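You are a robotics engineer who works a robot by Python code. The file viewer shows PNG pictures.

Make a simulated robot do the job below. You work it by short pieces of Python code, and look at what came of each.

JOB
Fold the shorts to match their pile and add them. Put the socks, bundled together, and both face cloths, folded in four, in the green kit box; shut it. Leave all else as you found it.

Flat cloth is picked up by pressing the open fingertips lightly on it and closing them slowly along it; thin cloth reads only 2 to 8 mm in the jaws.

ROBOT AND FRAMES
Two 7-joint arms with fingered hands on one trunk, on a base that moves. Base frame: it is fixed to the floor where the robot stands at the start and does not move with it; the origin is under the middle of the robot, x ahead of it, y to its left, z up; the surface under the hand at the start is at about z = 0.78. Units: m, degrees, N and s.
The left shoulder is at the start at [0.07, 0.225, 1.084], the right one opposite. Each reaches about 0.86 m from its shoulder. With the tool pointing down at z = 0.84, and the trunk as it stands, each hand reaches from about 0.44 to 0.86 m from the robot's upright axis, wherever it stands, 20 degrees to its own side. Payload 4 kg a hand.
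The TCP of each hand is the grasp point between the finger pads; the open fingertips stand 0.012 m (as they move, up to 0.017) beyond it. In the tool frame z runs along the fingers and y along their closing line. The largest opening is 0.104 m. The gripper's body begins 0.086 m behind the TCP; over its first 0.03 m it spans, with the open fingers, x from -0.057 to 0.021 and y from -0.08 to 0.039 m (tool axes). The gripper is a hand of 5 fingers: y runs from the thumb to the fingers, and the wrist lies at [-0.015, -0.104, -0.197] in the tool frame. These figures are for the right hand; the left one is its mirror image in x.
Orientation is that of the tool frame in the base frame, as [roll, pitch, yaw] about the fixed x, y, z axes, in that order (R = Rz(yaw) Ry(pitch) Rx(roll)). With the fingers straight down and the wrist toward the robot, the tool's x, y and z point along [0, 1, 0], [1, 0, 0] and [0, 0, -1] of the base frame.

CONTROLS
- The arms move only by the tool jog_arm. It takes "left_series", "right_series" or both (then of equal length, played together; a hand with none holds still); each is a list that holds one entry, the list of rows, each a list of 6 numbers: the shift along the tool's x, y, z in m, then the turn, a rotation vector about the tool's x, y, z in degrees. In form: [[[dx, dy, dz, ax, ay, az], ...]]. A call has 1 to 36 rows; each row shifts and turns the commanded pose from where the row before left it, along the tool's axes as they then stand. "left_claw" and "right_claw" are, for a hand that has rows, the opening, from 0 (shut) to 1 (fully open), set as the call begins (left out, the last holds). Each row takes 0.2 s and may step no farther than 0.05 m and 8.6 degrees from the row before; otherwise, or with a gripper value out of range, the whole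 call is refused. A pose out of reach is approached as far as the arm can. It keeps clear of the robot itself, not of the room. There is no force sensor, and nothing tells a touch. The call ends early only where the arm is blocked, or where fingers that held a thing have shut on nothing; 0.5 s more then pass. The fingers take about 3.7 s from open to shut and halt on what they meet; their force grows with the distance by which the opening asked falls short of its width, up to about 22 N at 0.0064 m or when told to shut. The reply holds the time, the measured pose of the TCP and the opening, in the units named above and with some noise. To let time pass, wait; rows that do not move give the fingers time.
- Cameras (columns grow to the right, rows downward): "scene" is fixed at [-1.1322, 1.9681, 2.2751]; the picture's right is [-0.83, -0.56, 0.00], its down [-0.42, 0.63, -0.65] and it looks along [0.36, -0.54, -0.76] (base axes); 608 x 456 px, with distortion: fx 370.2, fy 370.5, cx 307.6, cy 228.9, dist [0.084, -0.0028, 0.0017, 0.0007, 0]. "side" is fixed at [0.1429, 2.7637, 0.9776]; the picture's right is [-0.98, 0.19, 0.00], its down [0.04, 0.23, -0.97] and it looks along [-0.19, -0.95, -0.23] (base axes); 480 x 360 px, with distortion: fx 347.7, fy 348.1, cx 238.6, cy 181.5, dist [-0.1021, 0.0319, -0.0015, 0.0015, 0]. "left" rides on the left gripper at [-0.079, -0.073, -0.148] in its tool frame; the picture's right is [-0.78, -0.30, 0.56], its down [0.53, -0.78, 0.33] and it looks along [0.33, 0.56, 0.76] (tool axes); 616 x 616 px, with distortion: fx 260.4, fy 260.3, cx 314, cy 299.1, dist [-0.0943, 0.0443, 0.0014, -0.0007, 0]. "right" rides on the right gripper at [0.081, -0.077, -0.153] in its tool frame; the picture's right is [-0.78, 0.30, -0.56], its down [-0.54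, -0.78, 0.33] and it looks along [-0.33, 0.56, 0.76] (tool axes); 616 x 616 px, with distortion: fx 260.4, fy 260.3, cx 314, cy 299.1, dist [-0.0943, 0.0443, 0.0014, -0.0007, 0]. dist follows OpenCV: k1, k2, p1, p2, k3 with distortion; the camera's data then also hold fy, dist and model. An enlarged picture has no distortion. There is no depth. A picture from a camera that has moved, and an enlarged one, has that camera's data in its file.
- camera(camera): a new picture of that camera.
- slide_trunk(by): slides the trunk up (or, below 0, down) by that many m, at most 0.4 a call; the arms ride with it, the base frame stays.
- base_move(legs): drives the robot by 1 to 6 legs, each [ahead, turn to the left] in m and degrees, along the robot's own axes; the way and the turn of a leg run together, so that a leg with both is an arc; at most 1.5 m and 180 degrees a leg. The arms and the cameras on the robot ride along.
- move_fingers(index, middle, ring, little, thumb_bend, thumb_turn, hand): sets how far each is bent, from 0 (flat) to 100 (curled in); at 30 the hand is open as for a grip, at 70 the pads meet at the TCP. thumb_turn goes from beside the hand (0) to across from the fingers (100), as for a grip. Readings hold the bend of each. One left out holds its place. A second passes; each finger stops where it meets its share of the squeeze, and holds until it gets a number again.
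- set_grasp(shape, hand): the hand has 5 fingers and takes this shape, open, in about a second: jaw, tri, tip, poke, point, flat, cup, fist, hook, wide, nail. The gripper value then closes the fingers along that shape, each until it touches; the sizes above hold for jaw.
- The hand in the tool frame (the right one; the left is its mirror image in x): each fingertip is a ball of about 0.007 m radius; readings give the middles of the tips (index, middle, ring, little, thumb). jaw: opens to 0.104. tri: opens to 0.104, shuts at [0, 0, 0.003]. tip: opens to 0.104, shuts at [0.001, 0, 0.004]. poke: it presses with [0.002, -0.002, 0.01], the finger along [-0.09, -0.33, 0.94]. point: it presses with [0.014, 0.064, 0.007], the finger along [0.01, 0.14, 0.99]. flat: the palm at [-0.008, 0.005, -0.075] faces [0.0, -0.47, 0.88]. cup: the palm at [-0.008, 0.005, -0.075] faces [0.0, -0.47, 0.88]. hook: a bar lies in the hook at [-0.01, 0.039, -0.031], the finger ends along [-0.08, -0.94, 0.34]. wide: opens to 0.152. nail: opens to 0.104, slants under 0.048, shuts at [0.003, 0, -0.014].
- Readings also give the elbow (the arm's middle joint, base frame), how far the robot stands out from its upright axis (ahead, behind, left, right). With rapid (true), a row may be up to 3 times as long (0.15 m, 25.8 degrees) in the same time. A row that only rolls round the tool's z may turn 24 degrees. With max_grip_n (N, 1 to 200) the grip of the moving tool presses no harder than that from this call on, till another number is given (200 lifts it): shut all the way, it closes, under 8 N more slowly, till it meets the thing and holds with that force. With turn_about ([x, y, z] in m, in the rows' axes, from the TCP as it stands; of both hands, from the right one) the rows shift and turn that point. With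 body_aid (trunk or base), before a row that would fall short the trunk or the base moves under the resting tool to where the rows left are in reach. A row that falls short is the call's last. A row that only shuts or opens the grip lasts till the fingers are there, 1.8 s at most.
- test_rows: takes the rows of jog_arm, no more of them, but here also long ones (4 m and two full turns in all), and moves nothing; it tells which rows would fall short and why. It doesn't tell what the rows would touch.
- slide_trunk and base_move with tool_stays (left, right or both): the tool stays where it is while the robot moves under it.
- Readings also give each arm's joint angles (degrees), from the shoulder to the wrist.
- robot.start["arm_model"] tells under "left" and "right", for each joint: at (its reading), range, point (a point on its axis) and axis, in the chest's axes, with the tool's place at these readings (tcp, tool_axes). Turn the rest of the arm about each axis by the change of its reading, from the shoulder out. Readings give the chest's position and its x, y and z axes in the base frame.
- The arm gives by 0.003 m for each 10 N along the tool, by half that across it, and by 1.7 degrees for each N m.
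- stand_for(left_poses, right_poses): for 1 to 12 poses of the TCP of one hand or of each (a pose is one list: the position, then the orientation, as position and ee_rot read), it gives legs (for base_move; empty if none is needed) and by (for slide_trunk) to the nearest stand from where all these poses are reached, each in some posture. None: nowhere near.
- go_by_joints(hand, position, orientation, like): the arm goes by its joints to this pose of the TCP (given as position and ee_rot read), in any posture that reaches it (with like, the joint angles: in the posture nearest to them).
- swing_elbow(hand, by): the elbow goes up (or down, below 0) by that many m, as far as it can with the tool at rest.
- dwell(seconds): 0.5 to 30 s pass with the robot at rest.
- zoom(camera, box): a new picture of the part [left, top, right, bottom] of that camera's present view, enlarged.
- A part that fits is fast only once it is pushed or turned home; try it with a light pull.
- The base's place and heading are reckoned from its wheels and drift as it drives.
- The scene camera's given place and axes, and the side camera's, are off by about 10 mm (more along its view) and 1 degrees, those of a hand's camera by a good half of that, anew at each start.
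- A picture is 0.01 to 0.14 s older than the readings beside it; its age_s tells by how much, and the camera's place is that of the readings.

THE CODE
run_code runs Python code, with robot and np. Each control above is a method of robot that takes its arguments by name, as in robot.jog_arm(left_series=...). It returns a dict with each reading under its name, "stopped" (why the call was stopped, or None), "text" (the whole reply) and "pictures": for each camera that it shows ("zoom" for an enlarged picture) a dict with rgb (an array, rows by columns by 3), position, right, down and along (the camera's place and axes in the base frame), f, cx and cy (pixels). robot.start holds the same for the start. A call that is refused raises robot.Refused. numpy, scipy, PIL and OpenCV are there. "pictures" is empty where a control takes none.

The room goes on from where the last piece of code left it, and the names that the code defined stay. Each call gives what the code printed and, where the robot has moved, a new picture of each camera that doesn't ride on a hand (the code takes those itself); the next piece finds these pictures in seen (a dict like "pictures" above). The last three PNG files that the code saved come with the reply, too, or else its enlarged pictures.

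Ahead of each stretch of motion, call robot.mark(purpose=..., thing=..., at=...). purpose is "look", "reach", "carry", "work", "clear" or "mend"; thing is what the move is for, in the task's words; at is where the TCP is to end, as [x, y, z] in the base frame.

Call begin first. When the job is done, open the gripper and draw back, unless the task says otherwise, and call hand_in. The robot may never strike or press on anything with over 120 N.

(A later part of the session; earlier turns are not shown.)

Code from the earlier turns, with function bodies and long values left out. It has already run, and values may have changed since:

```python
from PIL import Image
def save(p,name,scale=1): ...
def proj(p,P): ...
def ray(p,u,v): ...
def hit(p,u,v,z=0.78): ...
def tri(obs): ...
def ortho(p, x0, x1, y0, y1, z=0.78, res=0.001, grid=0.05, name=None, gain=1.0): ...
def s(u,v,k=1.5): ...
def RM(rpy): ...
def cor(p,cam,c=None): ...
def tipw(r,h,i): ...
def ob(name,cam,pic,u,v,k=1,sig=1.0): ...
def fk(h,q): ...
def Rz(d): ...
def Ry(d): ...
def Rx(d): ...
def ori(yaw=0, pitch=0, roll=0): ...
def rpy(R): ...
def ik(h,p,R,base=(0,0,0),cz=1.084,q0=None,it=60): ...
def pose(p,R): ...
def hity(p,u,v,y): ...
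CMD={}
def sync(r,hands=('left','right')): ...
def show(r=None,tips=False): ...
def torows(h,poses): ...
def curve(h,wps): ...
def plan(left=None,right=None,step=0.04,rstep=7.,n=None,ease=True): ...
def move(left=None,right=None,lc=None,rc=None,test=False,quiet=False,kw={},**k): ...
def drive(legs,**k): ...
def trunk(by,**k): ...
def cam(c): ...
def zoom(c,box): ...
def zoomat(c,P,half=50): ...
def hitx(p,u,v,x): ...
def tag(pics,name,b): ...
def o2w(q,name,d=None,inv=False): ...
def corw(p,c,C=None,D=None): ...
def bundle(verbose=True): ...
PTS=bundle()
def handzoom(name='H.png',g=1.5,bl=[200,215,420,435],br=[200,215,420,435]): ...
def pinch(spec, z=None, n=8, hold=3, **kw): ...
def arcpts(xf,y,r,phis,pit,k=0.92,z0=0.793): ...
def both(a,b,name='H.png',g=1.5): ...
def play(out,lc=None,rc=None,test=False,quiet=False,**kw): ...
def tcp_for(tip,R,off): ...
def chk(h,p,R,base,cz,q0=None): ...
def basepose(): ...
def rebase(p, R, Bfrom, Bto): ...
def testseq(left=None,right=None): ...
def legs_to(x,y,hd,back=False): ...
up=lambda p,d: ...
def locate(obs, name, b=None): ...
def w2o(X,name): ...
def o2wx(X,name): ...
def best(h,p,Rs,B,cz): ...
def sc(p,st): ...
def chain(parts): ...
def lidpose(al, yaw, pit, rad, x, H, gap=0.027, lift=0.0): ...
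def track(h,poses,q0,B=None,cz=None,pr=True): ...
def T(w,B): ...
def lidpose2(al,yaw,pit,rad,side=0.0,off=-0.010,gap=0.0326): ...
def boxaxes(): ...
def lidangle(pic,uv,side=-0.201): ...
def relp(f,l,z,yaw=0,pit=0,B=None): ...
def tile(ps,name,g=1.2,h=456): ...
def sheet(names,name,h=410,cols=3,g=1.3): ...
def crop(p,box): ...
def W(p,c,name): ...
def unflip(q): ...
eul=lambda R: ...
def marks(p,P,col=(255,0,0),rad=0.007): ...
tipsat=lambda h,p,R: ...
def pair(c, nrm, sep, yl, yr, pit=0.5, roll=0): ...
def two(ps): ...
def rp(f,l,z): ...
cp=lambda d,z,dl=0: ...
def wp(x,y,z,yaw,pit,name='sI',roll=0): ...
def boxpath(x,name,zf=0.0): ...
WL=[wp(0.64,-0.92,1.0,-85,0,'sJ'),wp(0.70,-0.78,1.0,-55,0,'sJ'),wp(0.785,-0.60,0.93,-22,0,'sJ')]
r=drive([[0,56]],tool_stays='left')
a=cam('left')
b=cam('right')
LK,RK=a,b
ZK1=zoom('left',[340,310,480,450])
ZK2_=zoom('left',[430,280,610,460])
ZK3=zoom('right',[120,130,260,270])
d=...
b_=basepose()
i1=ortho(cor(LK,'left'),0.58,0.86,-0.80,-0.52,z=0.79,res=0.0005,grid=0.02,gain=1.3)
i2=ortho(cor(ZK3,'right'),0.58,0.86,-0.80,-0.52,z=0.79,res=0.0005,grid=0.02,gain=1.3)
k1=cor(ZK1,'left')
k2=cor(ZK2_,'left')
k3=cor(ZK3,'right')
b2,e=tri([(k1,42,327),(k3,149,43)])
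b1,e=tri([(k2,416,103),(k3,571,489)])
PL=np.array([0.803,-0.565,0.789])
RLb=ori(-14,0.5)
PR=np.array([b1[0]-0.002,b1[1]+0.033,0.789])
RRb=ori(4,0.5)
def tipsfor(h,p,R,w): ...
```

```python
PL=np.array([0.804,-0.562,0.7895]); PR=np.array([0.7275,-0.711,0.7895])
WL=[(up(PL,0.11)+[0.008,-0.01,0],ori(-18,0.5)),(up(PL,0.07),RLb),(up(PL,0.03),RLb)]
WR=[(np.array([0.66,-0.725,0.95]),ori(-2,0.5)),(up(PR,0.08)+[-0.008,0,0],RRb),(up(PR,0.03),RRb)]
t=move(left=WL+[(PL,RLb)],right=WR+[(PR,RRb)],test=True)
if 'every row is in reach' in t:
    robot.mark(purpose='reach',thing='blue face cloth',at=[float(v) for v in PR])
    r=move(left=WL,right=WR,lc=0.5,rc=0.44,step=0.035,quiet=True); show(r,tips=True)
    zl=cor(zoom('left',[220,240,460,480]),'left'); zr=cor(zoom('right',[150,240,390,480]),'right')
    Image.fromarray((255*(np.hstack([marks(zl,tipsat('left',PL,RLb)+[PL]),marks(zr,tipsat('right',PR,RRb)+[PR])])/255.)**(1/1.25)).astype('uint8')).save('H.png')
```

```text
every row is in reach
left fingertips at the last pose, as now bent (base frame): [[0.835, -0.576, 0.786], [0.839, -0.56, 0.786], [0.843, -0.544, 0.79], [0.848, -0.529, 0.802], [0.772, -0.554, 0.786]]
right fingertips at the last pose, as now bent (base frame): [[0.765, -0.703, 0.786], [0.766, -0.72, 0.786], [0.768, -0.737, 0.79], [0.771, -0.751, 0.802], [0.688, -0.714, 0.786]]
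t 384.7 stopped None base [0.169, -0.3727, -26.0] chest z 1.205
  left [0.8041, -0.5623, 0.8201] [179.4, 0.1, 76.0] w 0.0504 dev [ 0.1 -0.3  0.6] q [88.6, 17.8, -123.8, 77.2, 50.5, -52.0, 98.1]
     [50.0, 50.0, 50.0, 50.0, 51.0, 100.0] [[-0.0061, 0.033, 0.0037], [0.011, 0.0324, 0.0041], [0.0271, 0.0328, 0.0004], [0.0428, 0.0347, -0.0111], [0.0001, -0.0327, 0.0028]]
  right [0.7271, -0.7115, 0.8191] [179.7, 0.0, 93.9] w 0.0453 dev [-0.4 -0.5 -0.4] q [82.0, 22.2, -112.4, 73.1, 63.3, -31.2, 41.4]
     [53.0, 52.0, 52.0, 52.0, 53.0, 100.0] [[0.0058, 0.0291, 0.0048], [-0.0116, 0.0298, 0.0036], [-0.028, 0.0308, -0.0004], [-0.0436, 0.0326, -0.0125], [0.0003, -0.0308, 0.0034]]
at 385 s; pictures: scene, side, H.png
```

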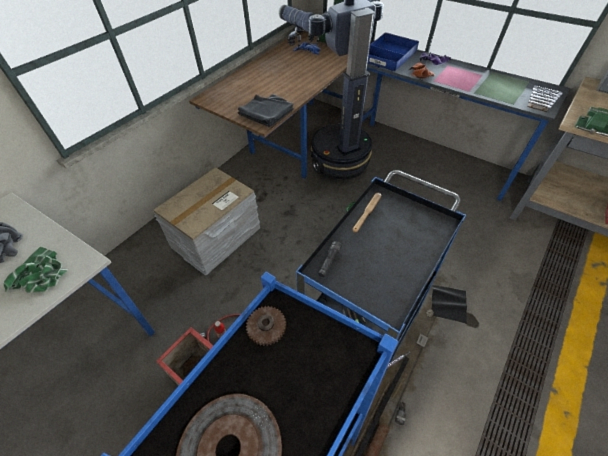

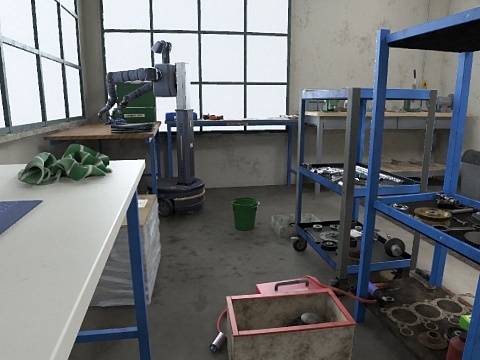

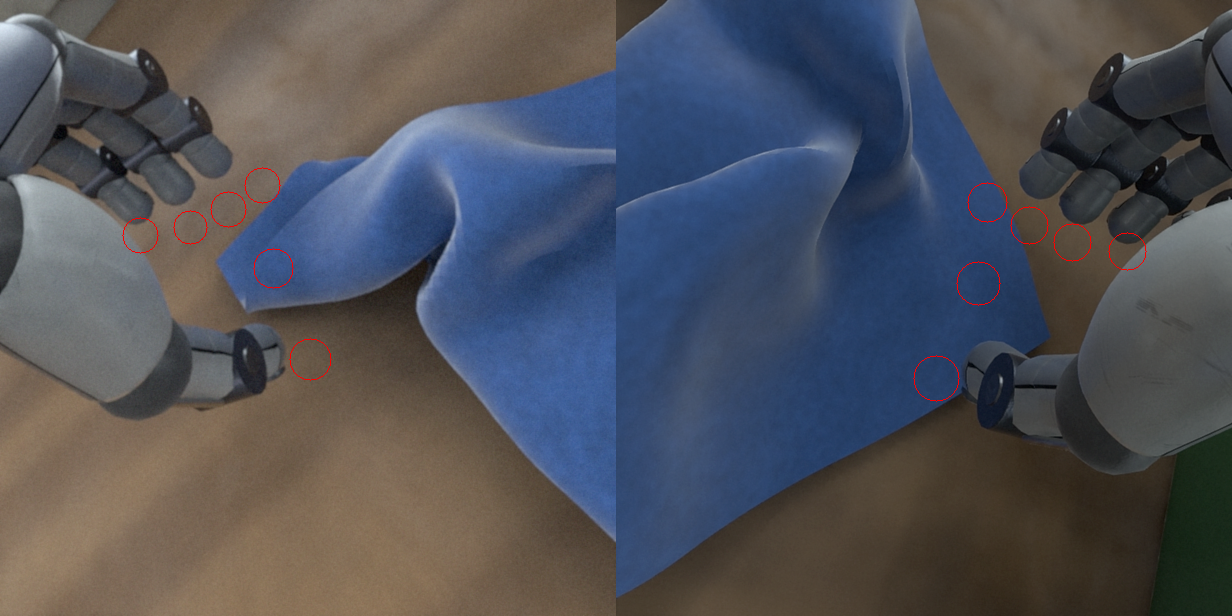

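```python
PR=PR+[0,-0.0015,0]
robot.mark(purpose='reach',thing='blue face cloth',at=[float(v) for v in PR])
r=move(left=[(PL.copy(),RLb)],right=[(PR.copy(),RRb)],n=4,quiet=True); show(r)
dl=r['left_position'][2]-PL[2]; dr=r['right_position'][2]-PR[2]
if dr<0.0018 or dl<0.0005:
    PR[2]-=max(0,0.0028-dr); PL[2]-=max(0,0.0012-dl); r=move(left=[(PL.copy(),RLb)],right=[(PR.copy(),RRb)],n=2,quiet=True); show(r)
r=pinch({'left':0,'right':0},n=3,hold=1); show(r,tips=True)
a=cam('left');b=cam('right')
both(a,b,'H0.png',1.25)
handzoom('H.png',1.25,[220,240,460,480],[150,240,390,480])
```

```text
t 385.9 stopped None base [0.169, -0.3727, -26.0] chest z 1.2053
  left [0.8033, -0.5627, 0.7918] [179.4, 0.2, 76.0] w 0.0507 dev [-0.7 -0.7  2.3] q [83.7, 17.1, -121.8, 73.5, 47.1, -51.2, 97.8]
  right [0.7273, -0.7122, 0.7932] [179.5, 0.0, 93.9] w 0.045 dev [-0.2  0.3  3.7] q [79.6, 20.6, -114.0, 69.5, 62.4, -28.0, 41.9]
t 389.6 stopped None base [0.169, -0.3727, -26.0] chest z 1.2051
  left [0.8036, -0.562, 0.7927] [179.3, 0.2, 76.1] w 0.0 dev [-0.4  0.   3.2] q [83.7, 17.2, -121.8, 73.6, 47.0, -51.3, 97.9]
     [69.0, 71.0, 72.0, 72.0, 68.0, 100.0] [[-0.0079, 0.0051, 0.0056], [0.0089, 0.0017, 0.0043], [0.027, -0.0004, 0.0008], [0.0432, 0.0016, -0.0123], [-0.0018, -0.0107, 0.0023]]
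  right [0.7269, -0.7114, 0.7938] [179.5, 0.0, 93.9] w 0.0 dev [-0.6  1.1  4.3] q [79.6, 20.6, -113.9, 69.6, 62.4, -28.1, 42.0]
     [69.0, 71.0, 72.0, 72.0, 70.0, 100.0] [[0.0059, 0.0026, 0.0033], [-0.0117, 0.0022, 0.0039], [-0.0286, 0.0001, 0.0002], [-0.0429, 0.0019, -0.0121], [-0.0009, -0.0103, 0.0043]]
at 390 s; pictures: scene, side, H0.png, H.png
```

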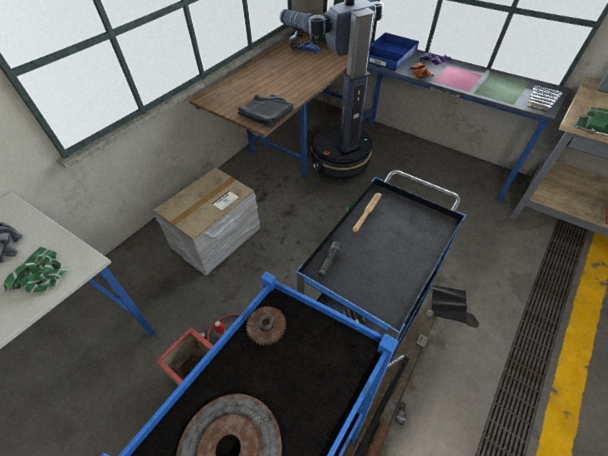

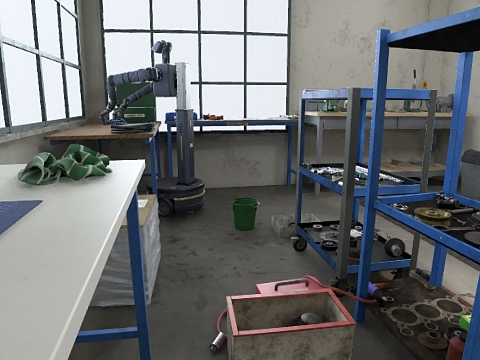

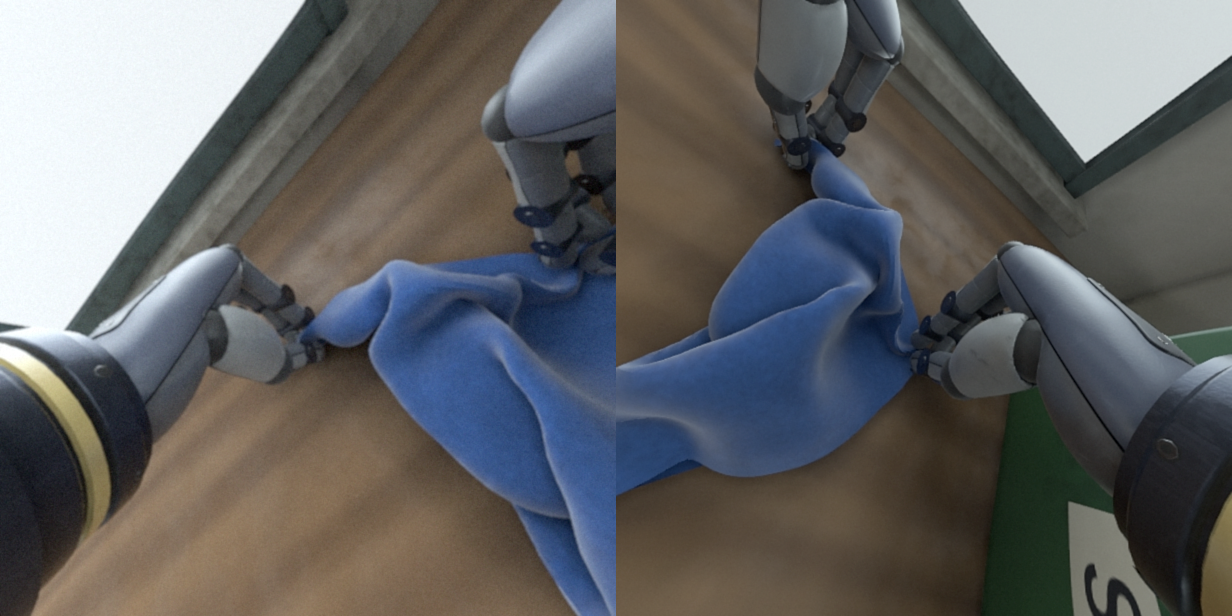

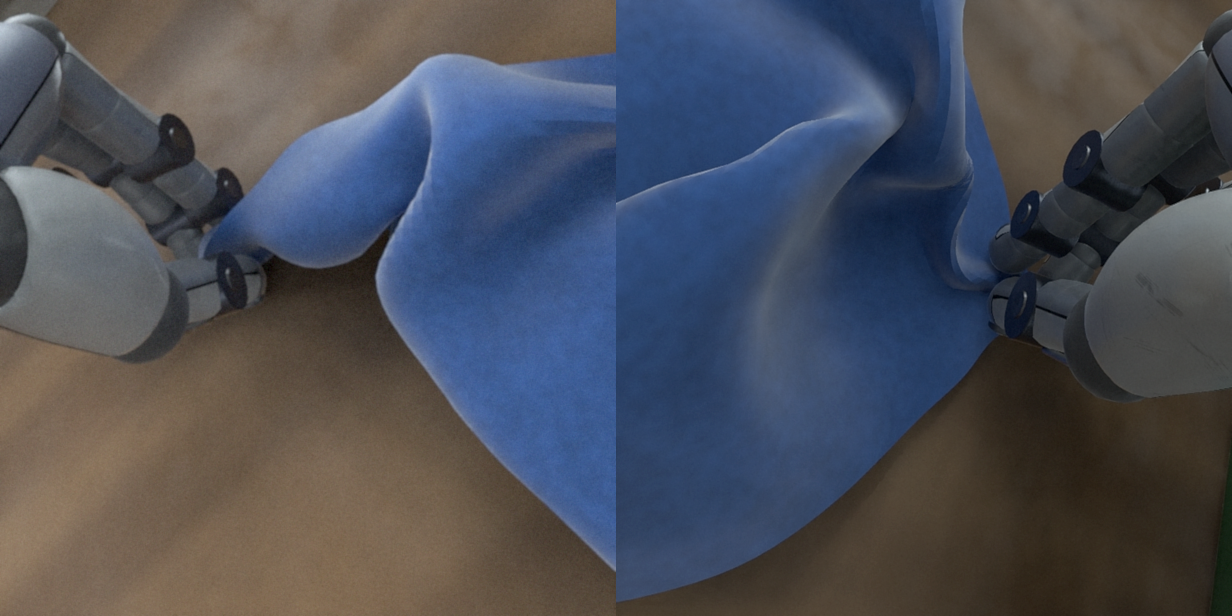

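```python
z1=zoom('right',[260,305,370,415]); z2=zoom('left',[506,195,616,305]); z3=zoomat('scene',[0.69,-0.72,0.8],20); z4=zoom('right',[130,100,250,220])
tile([z1,z2,z3,z4],'Z.png',1.5,h=560)
```

```text
at 390 s; pictures: Z.png
```

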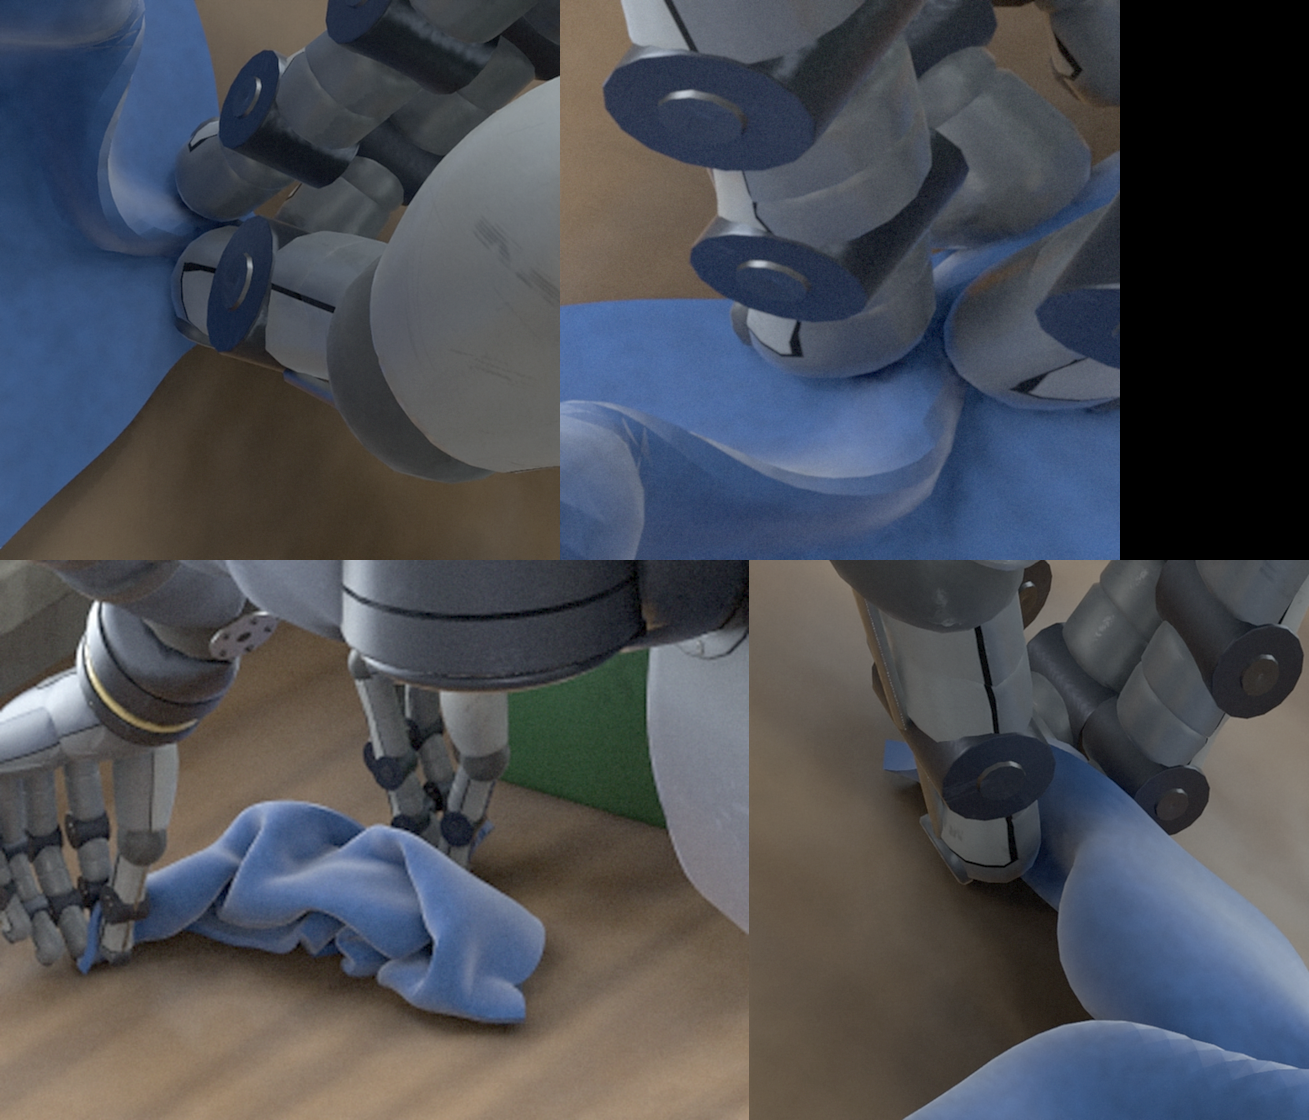

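```python
robot.mark(purpose='carry',thing='blue face cloth',at=[float(v) for v in up(PR,0.045)])
r=move(left=[(up(PL,0.045),RLb)],right=[(up(PR,0.045),RRb)],n=6,quiet=True); show(r,tips=True)
a=cam('left');b=cam('right')
both(a,b,'H0.png',1.25)
z1=zoom('right',[240,285,390,435]); z2=zoom('left',[466,180,616,330]); tile([z1,z2],'Z.png',1.5,h=560)
```

```text
t 391.3 stopped None base [0.169, -0.3727, -26.0] chest z 1.2051
  left [0.8044, -0.5629, 0.8351] [179.4, 0.1, 76.1] w 0.0 dev [ 0.4 -0.9  0.6] q [88.1, 19.6, -119.6, 78.7, 50.0, -54.9, 95.2]
     [68.0, 71.0, 72.0, 72.0, 69.0, 100.0] [[-0.0079, 0.0051, 0.0056], [0.0089, 0.0017, 0.0043], [0.027, -0.0004, 0.0008], [0.0432, 0.0016, -0.0123], [-0.0011, -0.0094, 0.003]]
  right [0.7275, -0.7132, 0.8343] [179.6, 0.1, 93.9] w 0.0 dev [ 0.  -0.7 -0.2] q [83.7, 23.0, -112.2, 74.6, 64.7, -32.3, 40.9]
     [69.0, 71.0, 72.0, 72.0, 70.0, 100.0] [[0.0059, 0.0026, 0.0033], [-0.0127, 0.0018, 0.0039], [-0.0286, 0.0001, 0.0002], [-0.0429, 0.0019, -0.0121], [-0.0009, -0.0103, 0.0043]]
at 391 s; pictures: scene, side, H0.png, Z.png
```

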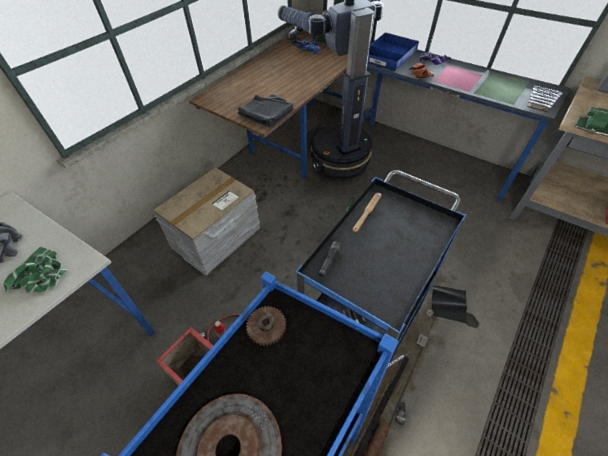

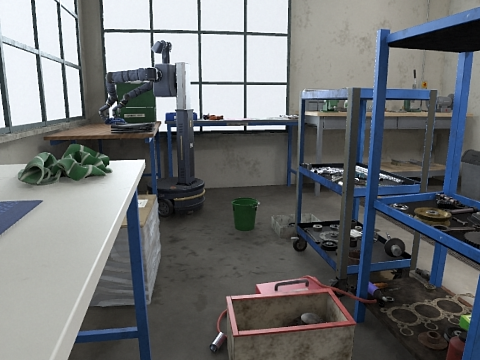

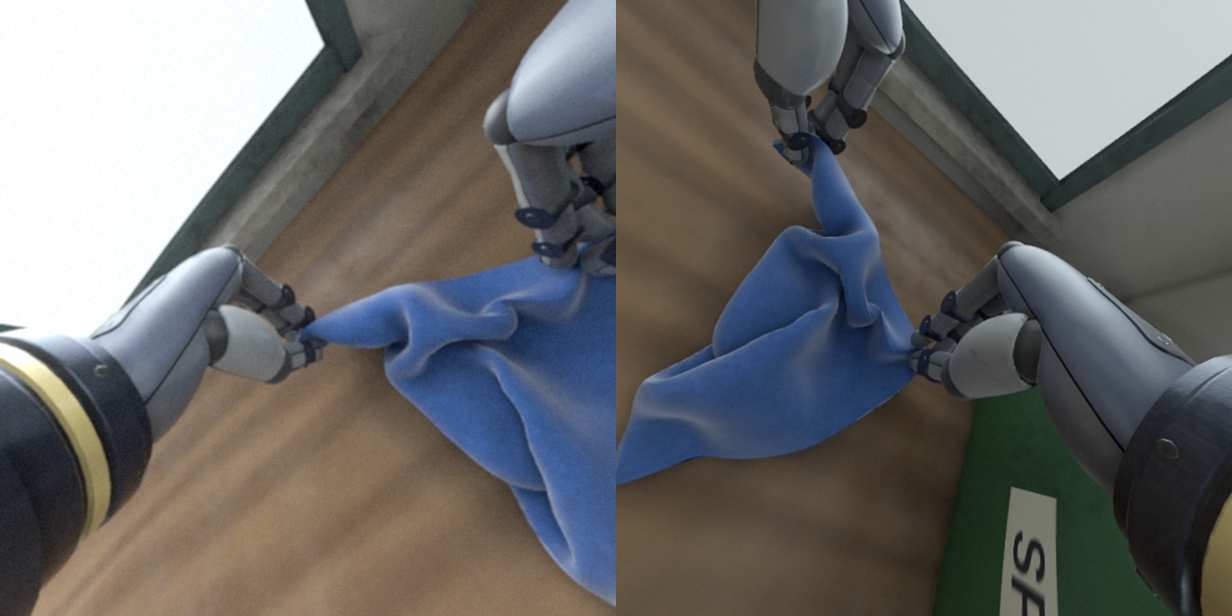

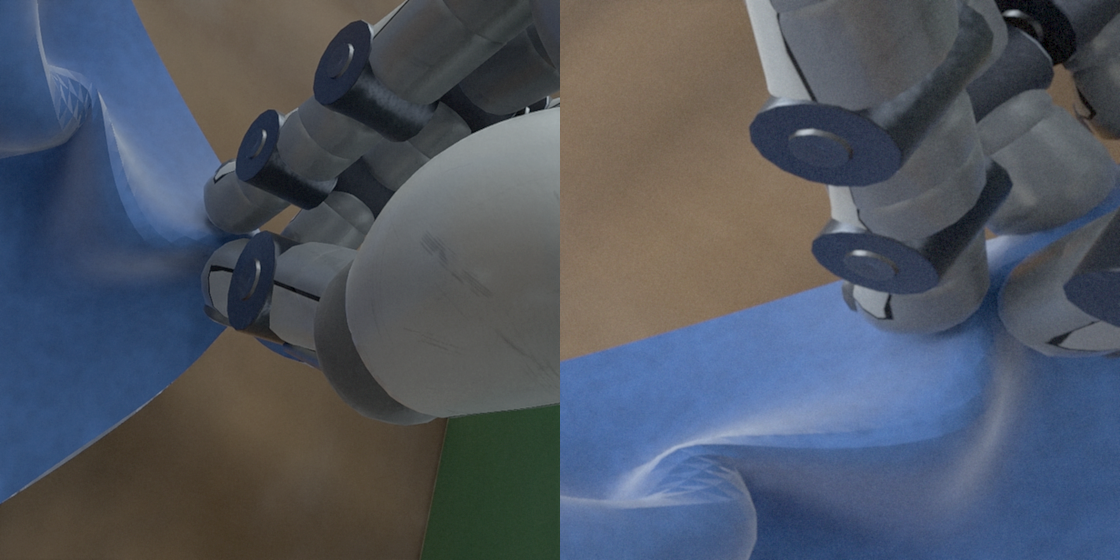

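```python
B=basepose(); N=B[2]
W1=two([pair((0.755,-0.63,0.90),-26.5,0.173,6,30),pair((0.742,-0.61,0.99),-26,0.179,-4,29),pair(rp(0.60,0.06,1.07),N,0.183,-12,28)])
t=move(**W1,test=True)
if 'every row is in reach' in t:
    robot.mark(purpose='carry',thing='blue face cloth',at=[float(v) for v in W1['right'][-1][0]])
    r=move(**W1,step=0.024,quiet=True); show(r,tips=True)
    a=cam('left');b=cam('right'); both(a,b,'H.png',1.25)
    P=o2wx(rp(0.60,0.06,0.95),'sK')
    z1=zoomat('scene',P,35); z2=zoomat('side',P,30); tile([z1,z2],'Z.png',1.4)
```

```text
every row is in reach
left fingertips at the last pose, as now bent (base frame): [[0.776, -0.511, 1.065], [0.783, -0.495, 1.066], [0.793, -0.48, 1.069], [0.805, -0.469, 1.082], [0.768, -0.496, 1.067]]
right fingertips at the last pose, as now bent (base frame): [[0.699, -0.66, 1.066], [0.699, -0.679, 1.066], [0.698, -0.694, 1.07], [0.7, -0.709, 1.082], [0.686, -0.667, 1.066]]
t 394.3 stopped None base [0.169, -0.3727, -26.0] chest z 1.2056
  left [0.7767, -0.5012, 1.07] [179.4, 0.1, 51.9] w 0.0 dev [-0.2 -0.2  0. ] q [115.9, 41.2, -113.9, 101.8, 77.3, -55.0, 55.1]
     [68.0, 71.0, 72.0, 72.0, 69.0, 100.0] [[-0.0082, 0.0053, 0.0047], [0.0089, 0.0017, 0.0043], [0.027, -0.0004, 0.0008], [0.0432, 0.0016, -0.0123], [-0.0011, -0.0094, 0.003]]
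  right [0.6966, -0.6654, 1.0699] [179.6, -0.3, 91.9] w 0.0 dev [-0.1  0.1 -0.1] q [108.1, 27.8, -104.0, 93.9, 80.3, -54.6, 44.9]
     [69.0, 71.0, 72.0, 72.0, 70.0, 100.0] [[0.0059, 0.0026, 0.0033], [-0.0127, 0.0018, 0.0039], [-0.0286, 0.0001, 0.0002], [-0.0429, 0.0019, -0.0121], [-0.0009, -0.0103, 0.0043]]
at 397 s; pictures: scene, side, H.png, Z.png
```

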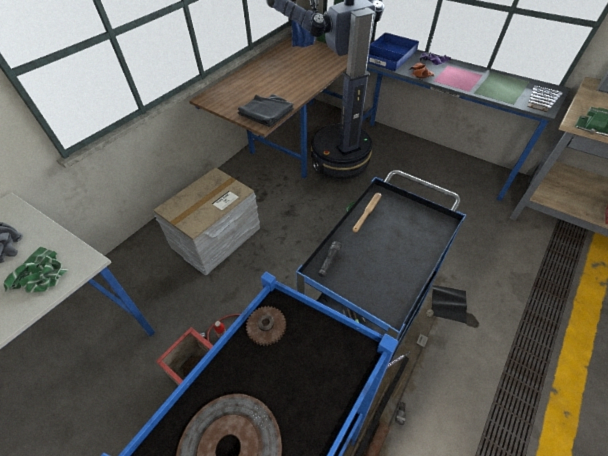

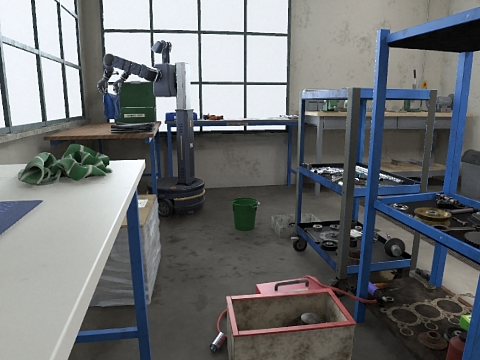

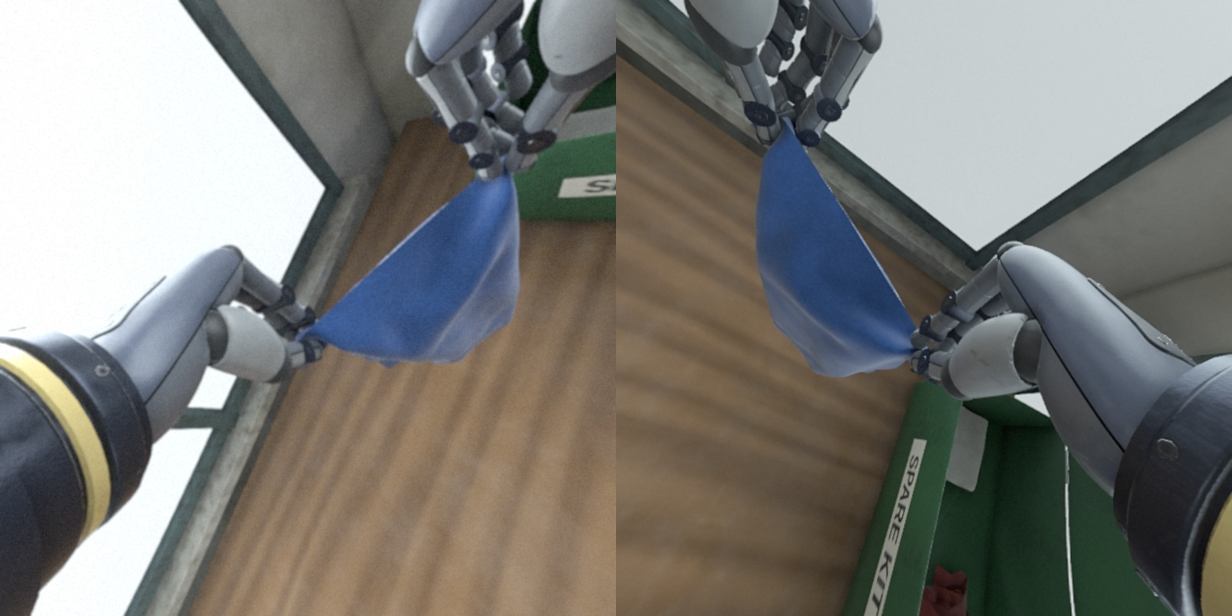

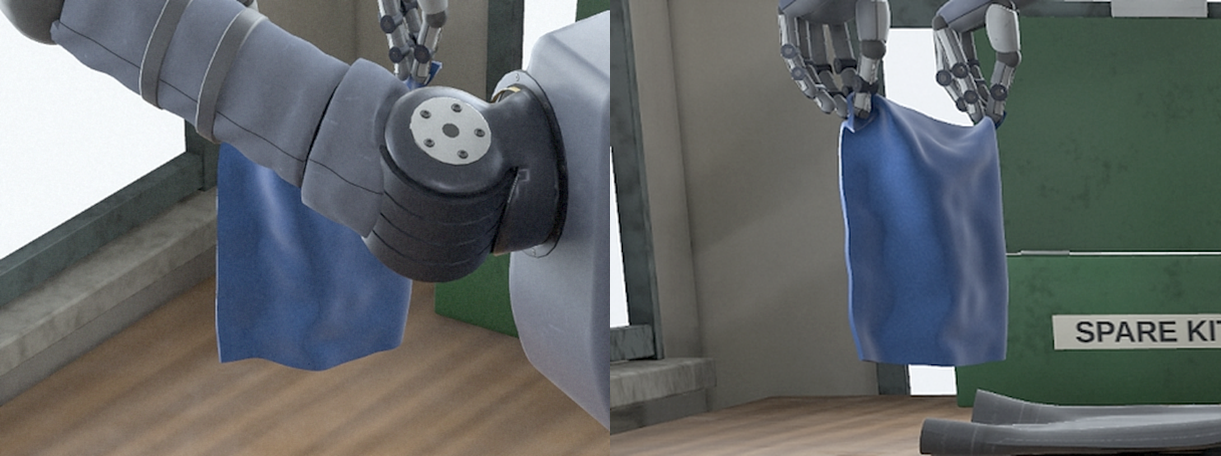

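```python
N2=N+6
q0=rp(0.635,0.085,0); n2=np.array([np.cos(np.radians(N2)),np.sin(np.radians(N2)),0])
dp=lambda d,z:q0+n2*d+[0,0,z]
W2=two([pair(dp(-0.008,1.045),N+4,0.184,-15,26),pair(dp(0,1.015),N2,0.185,-17,24),pair(dp(-0.03,0.98),N2,0.185,-18,22),pair(dp(-0.105,0.925),N2,0.185,-18,22),pair(dp(-0.19,0.885),N2,0.185,-18,22)])
t=move(**W2,test=True)
if 'every row is in reach' in t:
    robot.mark(purpose='work',thing='blue face cloth',at=[float(v) for v in W2['right'][-1][0]])
    r=move(**W2,step=0.024,quiet=True); show(r,tips=True)
    a=cam('left');b=cam('right'); both(a,b,'H.png',1.25)
    P=o2wx(dp(-0.12,0.82),'sK')
    z1=zoomat('scene',P,32); z2=zoomat('side',P,30); tile([z1,z2],'Z.png',1.4)
    A=cor(a,'left');Bq=cor(b,'right')
    i1=ortho(A,0.50,0.86,-0.72,-0.34,z=0.783,res=0.0006,grid=0.05,gain=1.25); i2=ortho(Bq,0.50,0.86,-0.72,-0.34,z=0.783,res=0.0006,grid=0.05,gain=1.25)
    Image.fromarray(np.hstack([i1,i2])).save('O.png')
```

```text
every row is in reach
left fingertips at the last pose, as now bent (base frame): [[0.631, -0.435, 0.88], [0.639, -0.418, 0.881], [0.649, -0.403, 0.884], [0.66, -0.392, 0.897], [0.624, -0.419, 0.882]]
right fingertips at the last pose, as now bent (base frame): [[0.572, -0.592, 0.881], [0.571, -0.611, 0.881], [0.57, -0.626, 0.885], [0.572, -0.641, 0.897], [0.558, -0.599, 0.881]]
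t 401.9 stopped None base [0.169, -0.3727, -26.0] chest z 1.2052
  left [0.6319, -0.4243, 0.8848] [179.5, 0.0, 51.9] w 0.0 dev [-0.4 -0.1 -0.2] q [94.2, 51.4, -123.1, 132.5, 29.3, -61.0, 91.3]
     [68.0, 71.0, 72.0, 72.0, 69.0, 100.0] [[-0.0082, 0.0053, 0.0047], [0.0089, 0.0017, 0.0043], [0.027, -0.0004, 0.0008], [0.0432, 0.0016, -0.0123], [-0.0011, -0.0094, 0.003]]
  right [0.5689, -0.598, 0.8848] [179.3, 0.0, 91.8] w 0.0 dev [-0.1  0.1 -0.2] q [89.3, 31.0, -114.1, 121.0, 35.9, -58.7, 83.1]
     [69.0, 71.0, 72.0, 72.0, 70.0, 100.0] [[0.0059, 0.0026, 0.0033], [-0.0127, 0.0018, 0.0039], [-0.0286, 0.0001, 0.0002], [-0.0429, 0.0019, -0.0121], [-0.0009, -0.0103, 0.0043]]
at 402 s; pictures: scene, side, H.png, Z.png, O.png
```

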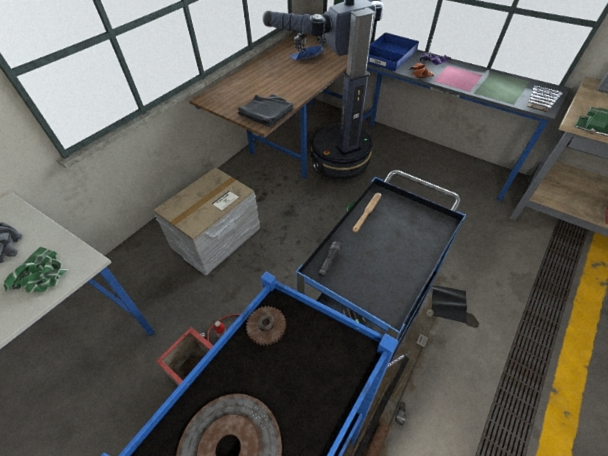

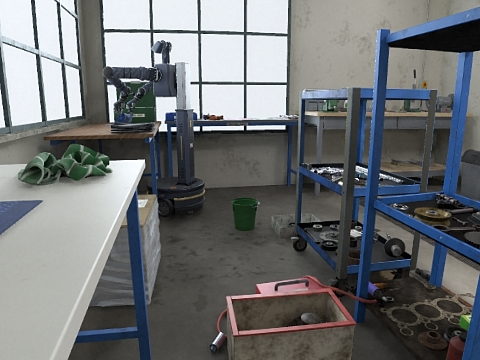

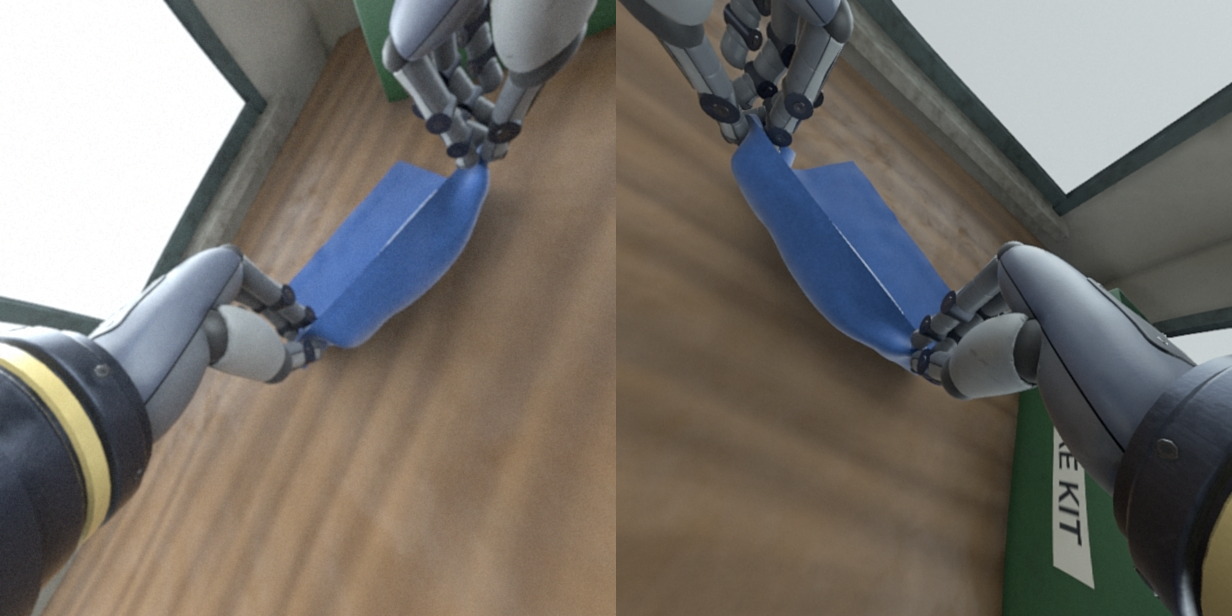

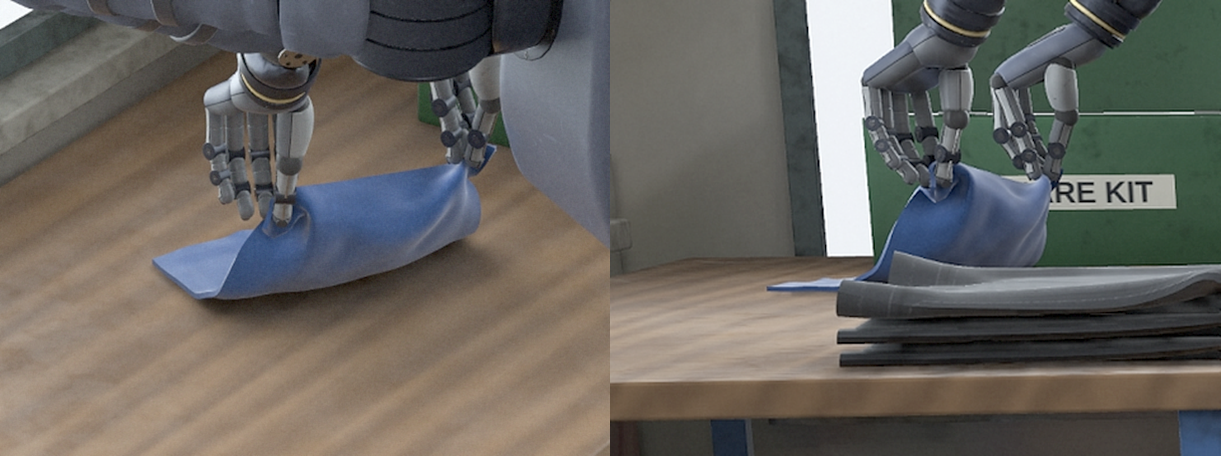

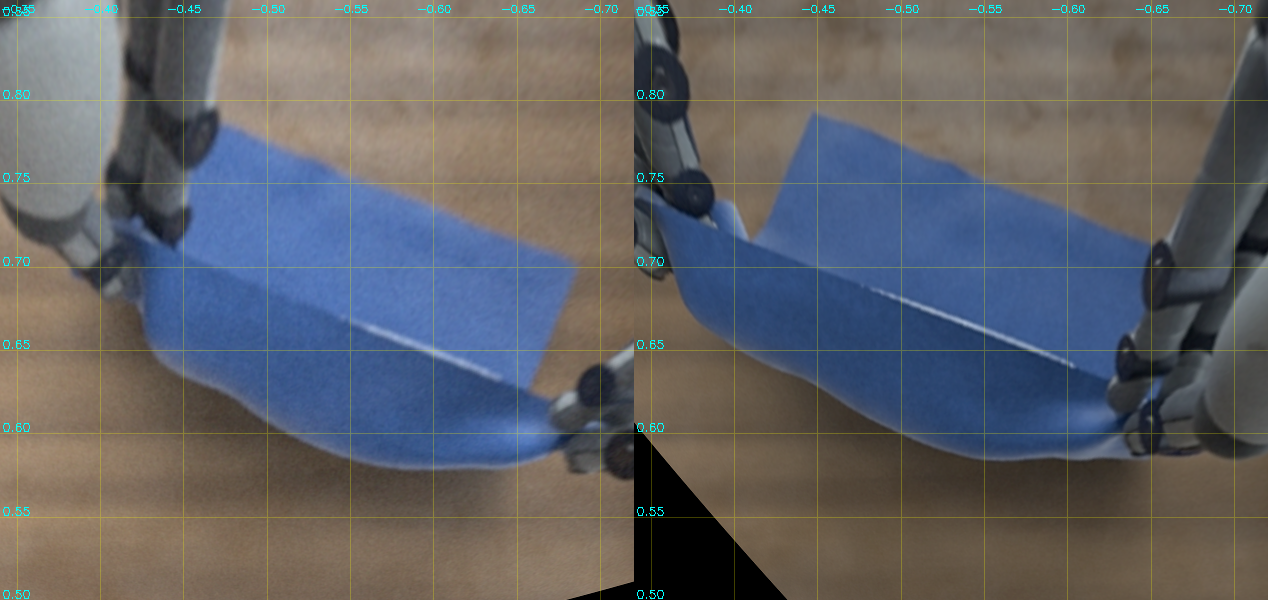

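```python
nn=np.array([0.934,-0.357,0]); ee=np.array([0.357,0.934,0]); FM=np.array([0.7475,-0.567,0]); N3=-20.9
cp=lambda d,z,dl=0:FM+nn*(d-0.125)+ee*dl+[0,0,z]
W3=two([pair(cp(0.0,0.884),N3,0.186,-20,24),pair(cp(0.035,0.877,-0.001),N3,0.186,-24,27),pair(cp(0.07,0.852,-0.002),N3,0.187,-30,32),pair(cp(0.093,0.824,-0.002),N3,0.187,-35,36),pair(cp(0.103,0.806,-0.002),N3,0.187,-37,38)])
t=move(**W3,test=True)
if 'every row is in reach' in t:
    robot.mark(purpose='work',thing='blue face cloth',at=[float(v) for v in W3['right'][-1][0]])
    r=move(**W3,step=0.018,rstep=4,quiet=True); show(r,tips=True)
    a=cam('left');b=cam('right'); both(a,b,'H.png',1.25)
    P=o2wx(cp(0.06,0.8),'sK')
    z1=zoomat('scene',P,26); z2=zoomat('side',P,26); tile([z1,z2],'Z.png',1.4)
    A=cor(a,'left');Bq=cor(b,'right')
    i1=ortho(A,0.54,0.86,-0.74,-0.36,z=0.783,res=0.0006,grid=0.05,gain=1.25); i2=ortho(Bq,0.54,0.86,-0.74,-0.36,z=0.783,res=0.0006,grid=0.05,gain=1.25)
    Image.fromarray(np.hstack([i1,i2])).save('O.png')
```

```text
every row is in reach
left fingertips at the last pose, as now bent (base frame): [[0.755, -0.483, 0.801], [0.768, -0.47, 0.802], [0.783, -0.46, 0.805], [0.797, -0.453, 0.818], [0.754, -0.466, 0.803]]
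right fingertips at the last pose, as now bent (base frame): [[0.694, -0.642, 0.802], [0.698, -0.66, 0.802], [0.701, -0.675, 0.806], [0.707, -0.689, 0.818], [0.683, -0.653, 0.802]]
t 404.6 stopped None base [0.169, -0.3727, -26.0] chest z 1.2076
  left [0.7593, -0.4742, 0.8069] [179.2, 0.1, 32.2] w 0.0 dev [-0.3 -0.5  0.9] q [88.6, 40.7, -126.0, 93.7, 47.0, -22.2, 55.3]
     [68.0, 71.0, 72.0, 72.0, 69.0, 100.0] [[-0.0082, 0.0053, 0.0047], [0.0089, 0.0017, 0.0043], [0.027, -0.0004, 0.0008], [0.0432, 0.0016, -0.0123], [-0.001, -0.0088, 0.003]]
  right [0.6926, -0.6489, 0.8064] [179.6, 0.0, 106.9] w 0.0 dev [-0.3 -0.5  0.4] q [86.8, 19.3, -123.6, 81.4, 60.6, -22.6, 45.3]
     [69.0, 71.0, 72.0, 72.0, 70.0, 100.0] [[0.0059, 0.0026, 0.0033], [-0.0129, 0.0001, 0.0024], [-0.0286, 0.0001, 0.0002], [-0.0429, 0.0019, -0.0121], [0.0002, -0.0109, 0.0039]]
at 405 s; pictures: scene, side, H.png, Z.png, O.png
```

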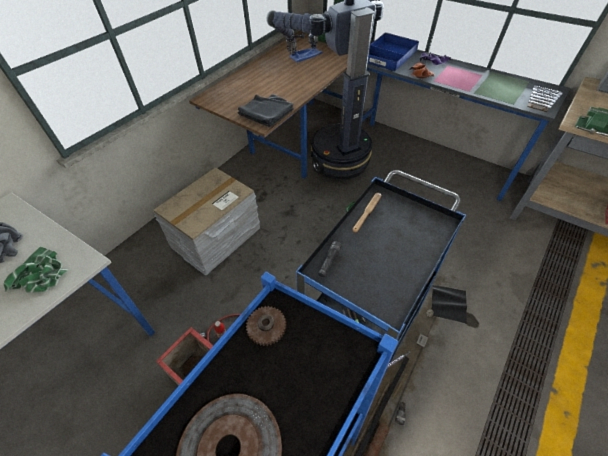

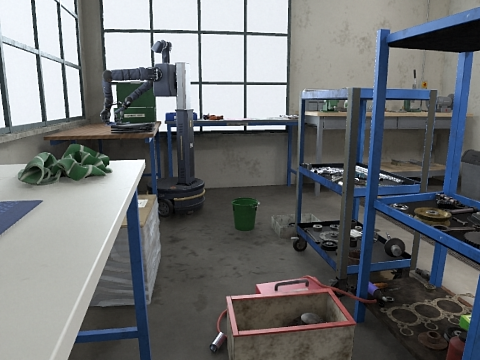

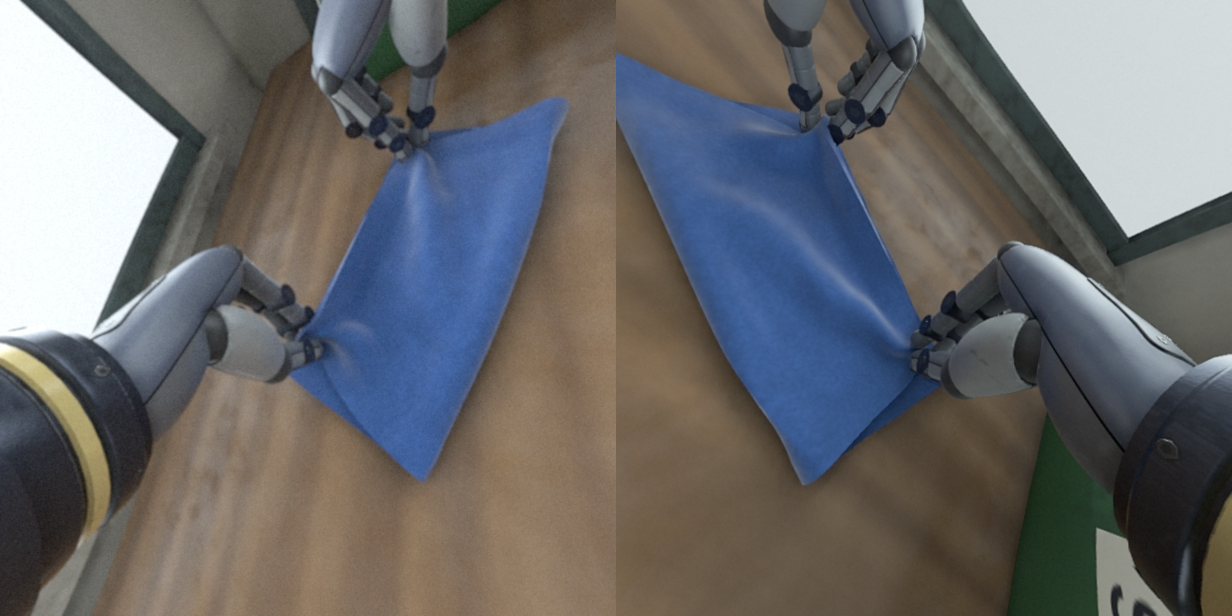

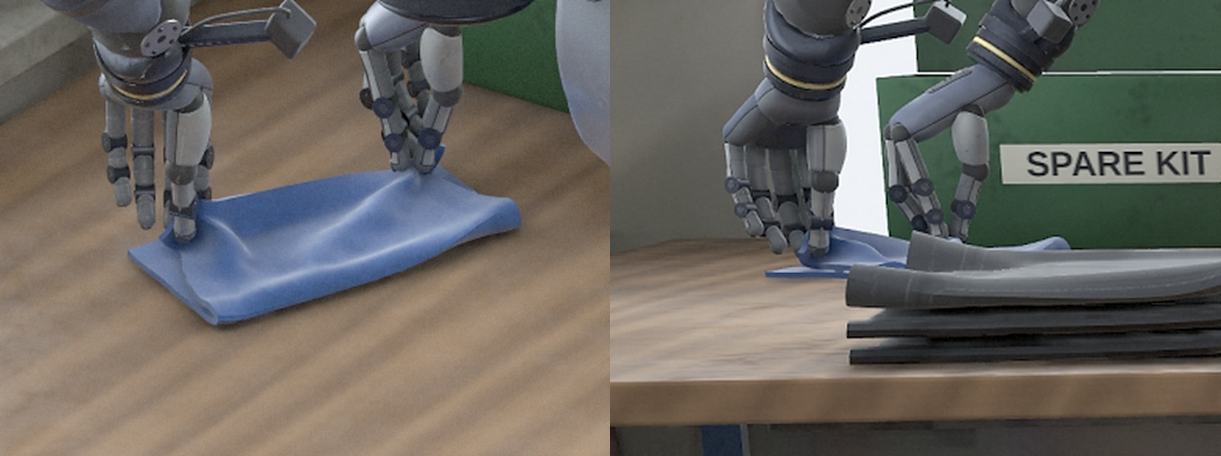

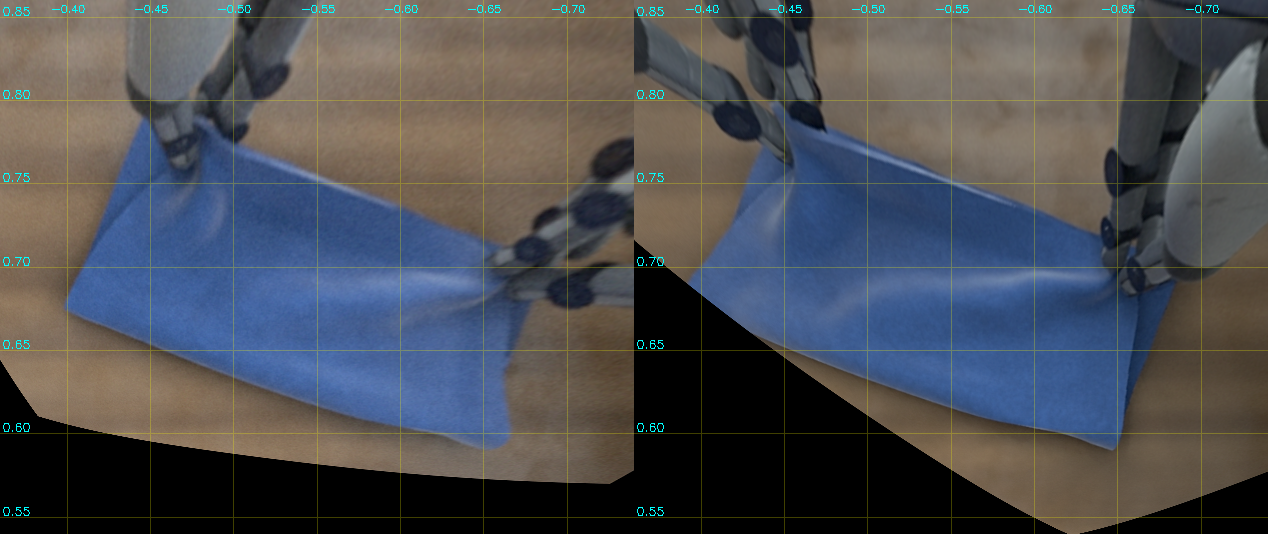

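```python
pL,RL=CMD['left']; pR,RR=CMD['right']
robot.mark(purpose='work',thing='blue face cloth',at=[float(v) for v in pR+nn*0.002+[0,0,-0.005]])
r=move(left=[(pL+nn*0.005+ee*0.001+[0,0,-0.005],None)],right=[(pR+nn*0.002+[0,0,-0.005],None)],n=3,quiet=True)
pL,RL=CMD['left']; pR,RR=CMD['right']
robot.mark(purpose='clear',thing='blue face cloth',at=[float(v) for v in up(pR,0.03)])
out={'left':[(pL+[0,0,0.0005*i],RL) for i in range(1,8)],'right':[(pR+[0,0,0.0005*i],RR) for i in range(1,8)]}
r=play(out,lc=0.45,rc=0.45,quiet=True); show(r)
CS=np.array([0.689,-0.5445,0.793])
WL=[(up(pL,0.04),None),(pL-ee*0.03+[0,0,0.10],ori(-78,0.5)),(up(CS,0.09),ori(-110,1))]
gr=relp(0.47,-0.21,1.0,15,0)
WR=[(up(pR,0.04),None),(pR-ee*0.05-nn*0.05+[0,0,0.14],ori(8,0.5)),gr]
print([np.round(o2wx(p,'sK'),3) for p,R in WR])
t=move(left=WL,right=WR,test=True)
if 'every row is in reach' in t:
    robot.mark(purpose='reach',thing='blue face cloth',at=[float(v) for v in up(CS,0.09)])
    r=move(left=WL,right=WR,lc=0.62,rc=0.6,quiet=True); show(r)
    a=cam('left');b=cam('right'); both(a,b,'H.png',1.25)
    z1=zoomat('scene',P,26); save(z1,'Z.png')
    A=cor(a,'left');Bq=cor(b,'right')
    i1=ortho(A,0.54,0.86,-0.74,-0.36,z=0.787,res=0.0006,grid=0.05,gain=1.25); i2=ortho(Bq,0.54,0.86,-0.74,-0.36,z=0.787,res=0.0006,grid=0.05,gain=1.25)
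    Image.fromarray(np.hstack([i1,i2])).save('O.png')
```

```text
t 408.1 stopped None base [0.169, -0.3727, -26.0] chest z 1.2073
  left [0.765, -0.4749, 0.8049] [179.2, 0.1, 32.3] w 0.0465 dev [ 0.4 -0.4  0.4] q [88.7, 40.0, -126.6, 92.2, 48.2, -21.2, 54.4]
  right [0.6945, -0.6493, 0.8047] [179.6, 0.0, 106.9] w 0.0465 dev [-0.3 -0.2  0.2] q [86.5, 19.1, -123.5, 80.8, 61.0, -22.4, 44.7]
[array([ 0.656, -0.668,  0.841]), array([ 0.59 , -0.693,  0.941]), array([ 0.456, -0.776,  1.   ])]
every row is in reach
left fingertips at the last pose, as now bent (base frame): [[0.672, -0.572, 0.88], [0.688, -0.578, 0.88], [0.704, -0.582, 0.883], [0.718, -0.59, 0.896], [0.7, -0.515, 0.88]]
right fingertips at the last pose, as now bent (base frame): [[0.532, -0.769, 0.996], [0.529, -0.786, 0.996], [0.526, -0.802, 1.0], [0.525, -0.818, 1.012], [0.47, -0.763, 0.997]]
t 410.6 stopped None base [0.169, -0.3727, -26.0] chest z 1.2066
  left [0.6889, -0.5443, 0.8833] [178.9, 0.1, -19.9] w 0.0639 dev [-0.1  0.2  0.3] q [85.3, 35.8, -105.6, 86.8, 116.4, -41.7, -48.8]
  right [0.5009, -0.7689, 1.0001] [-180.0, 0.0, 79.1] w 0.0636 dev [-0.6 -0.1  0.1] q [119.3, 62.6, -125.6, 130.7, 60.1, -53.4, 63.8]
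at 411 s; pictures: scene, side, H.png, Z.png, O.png
```

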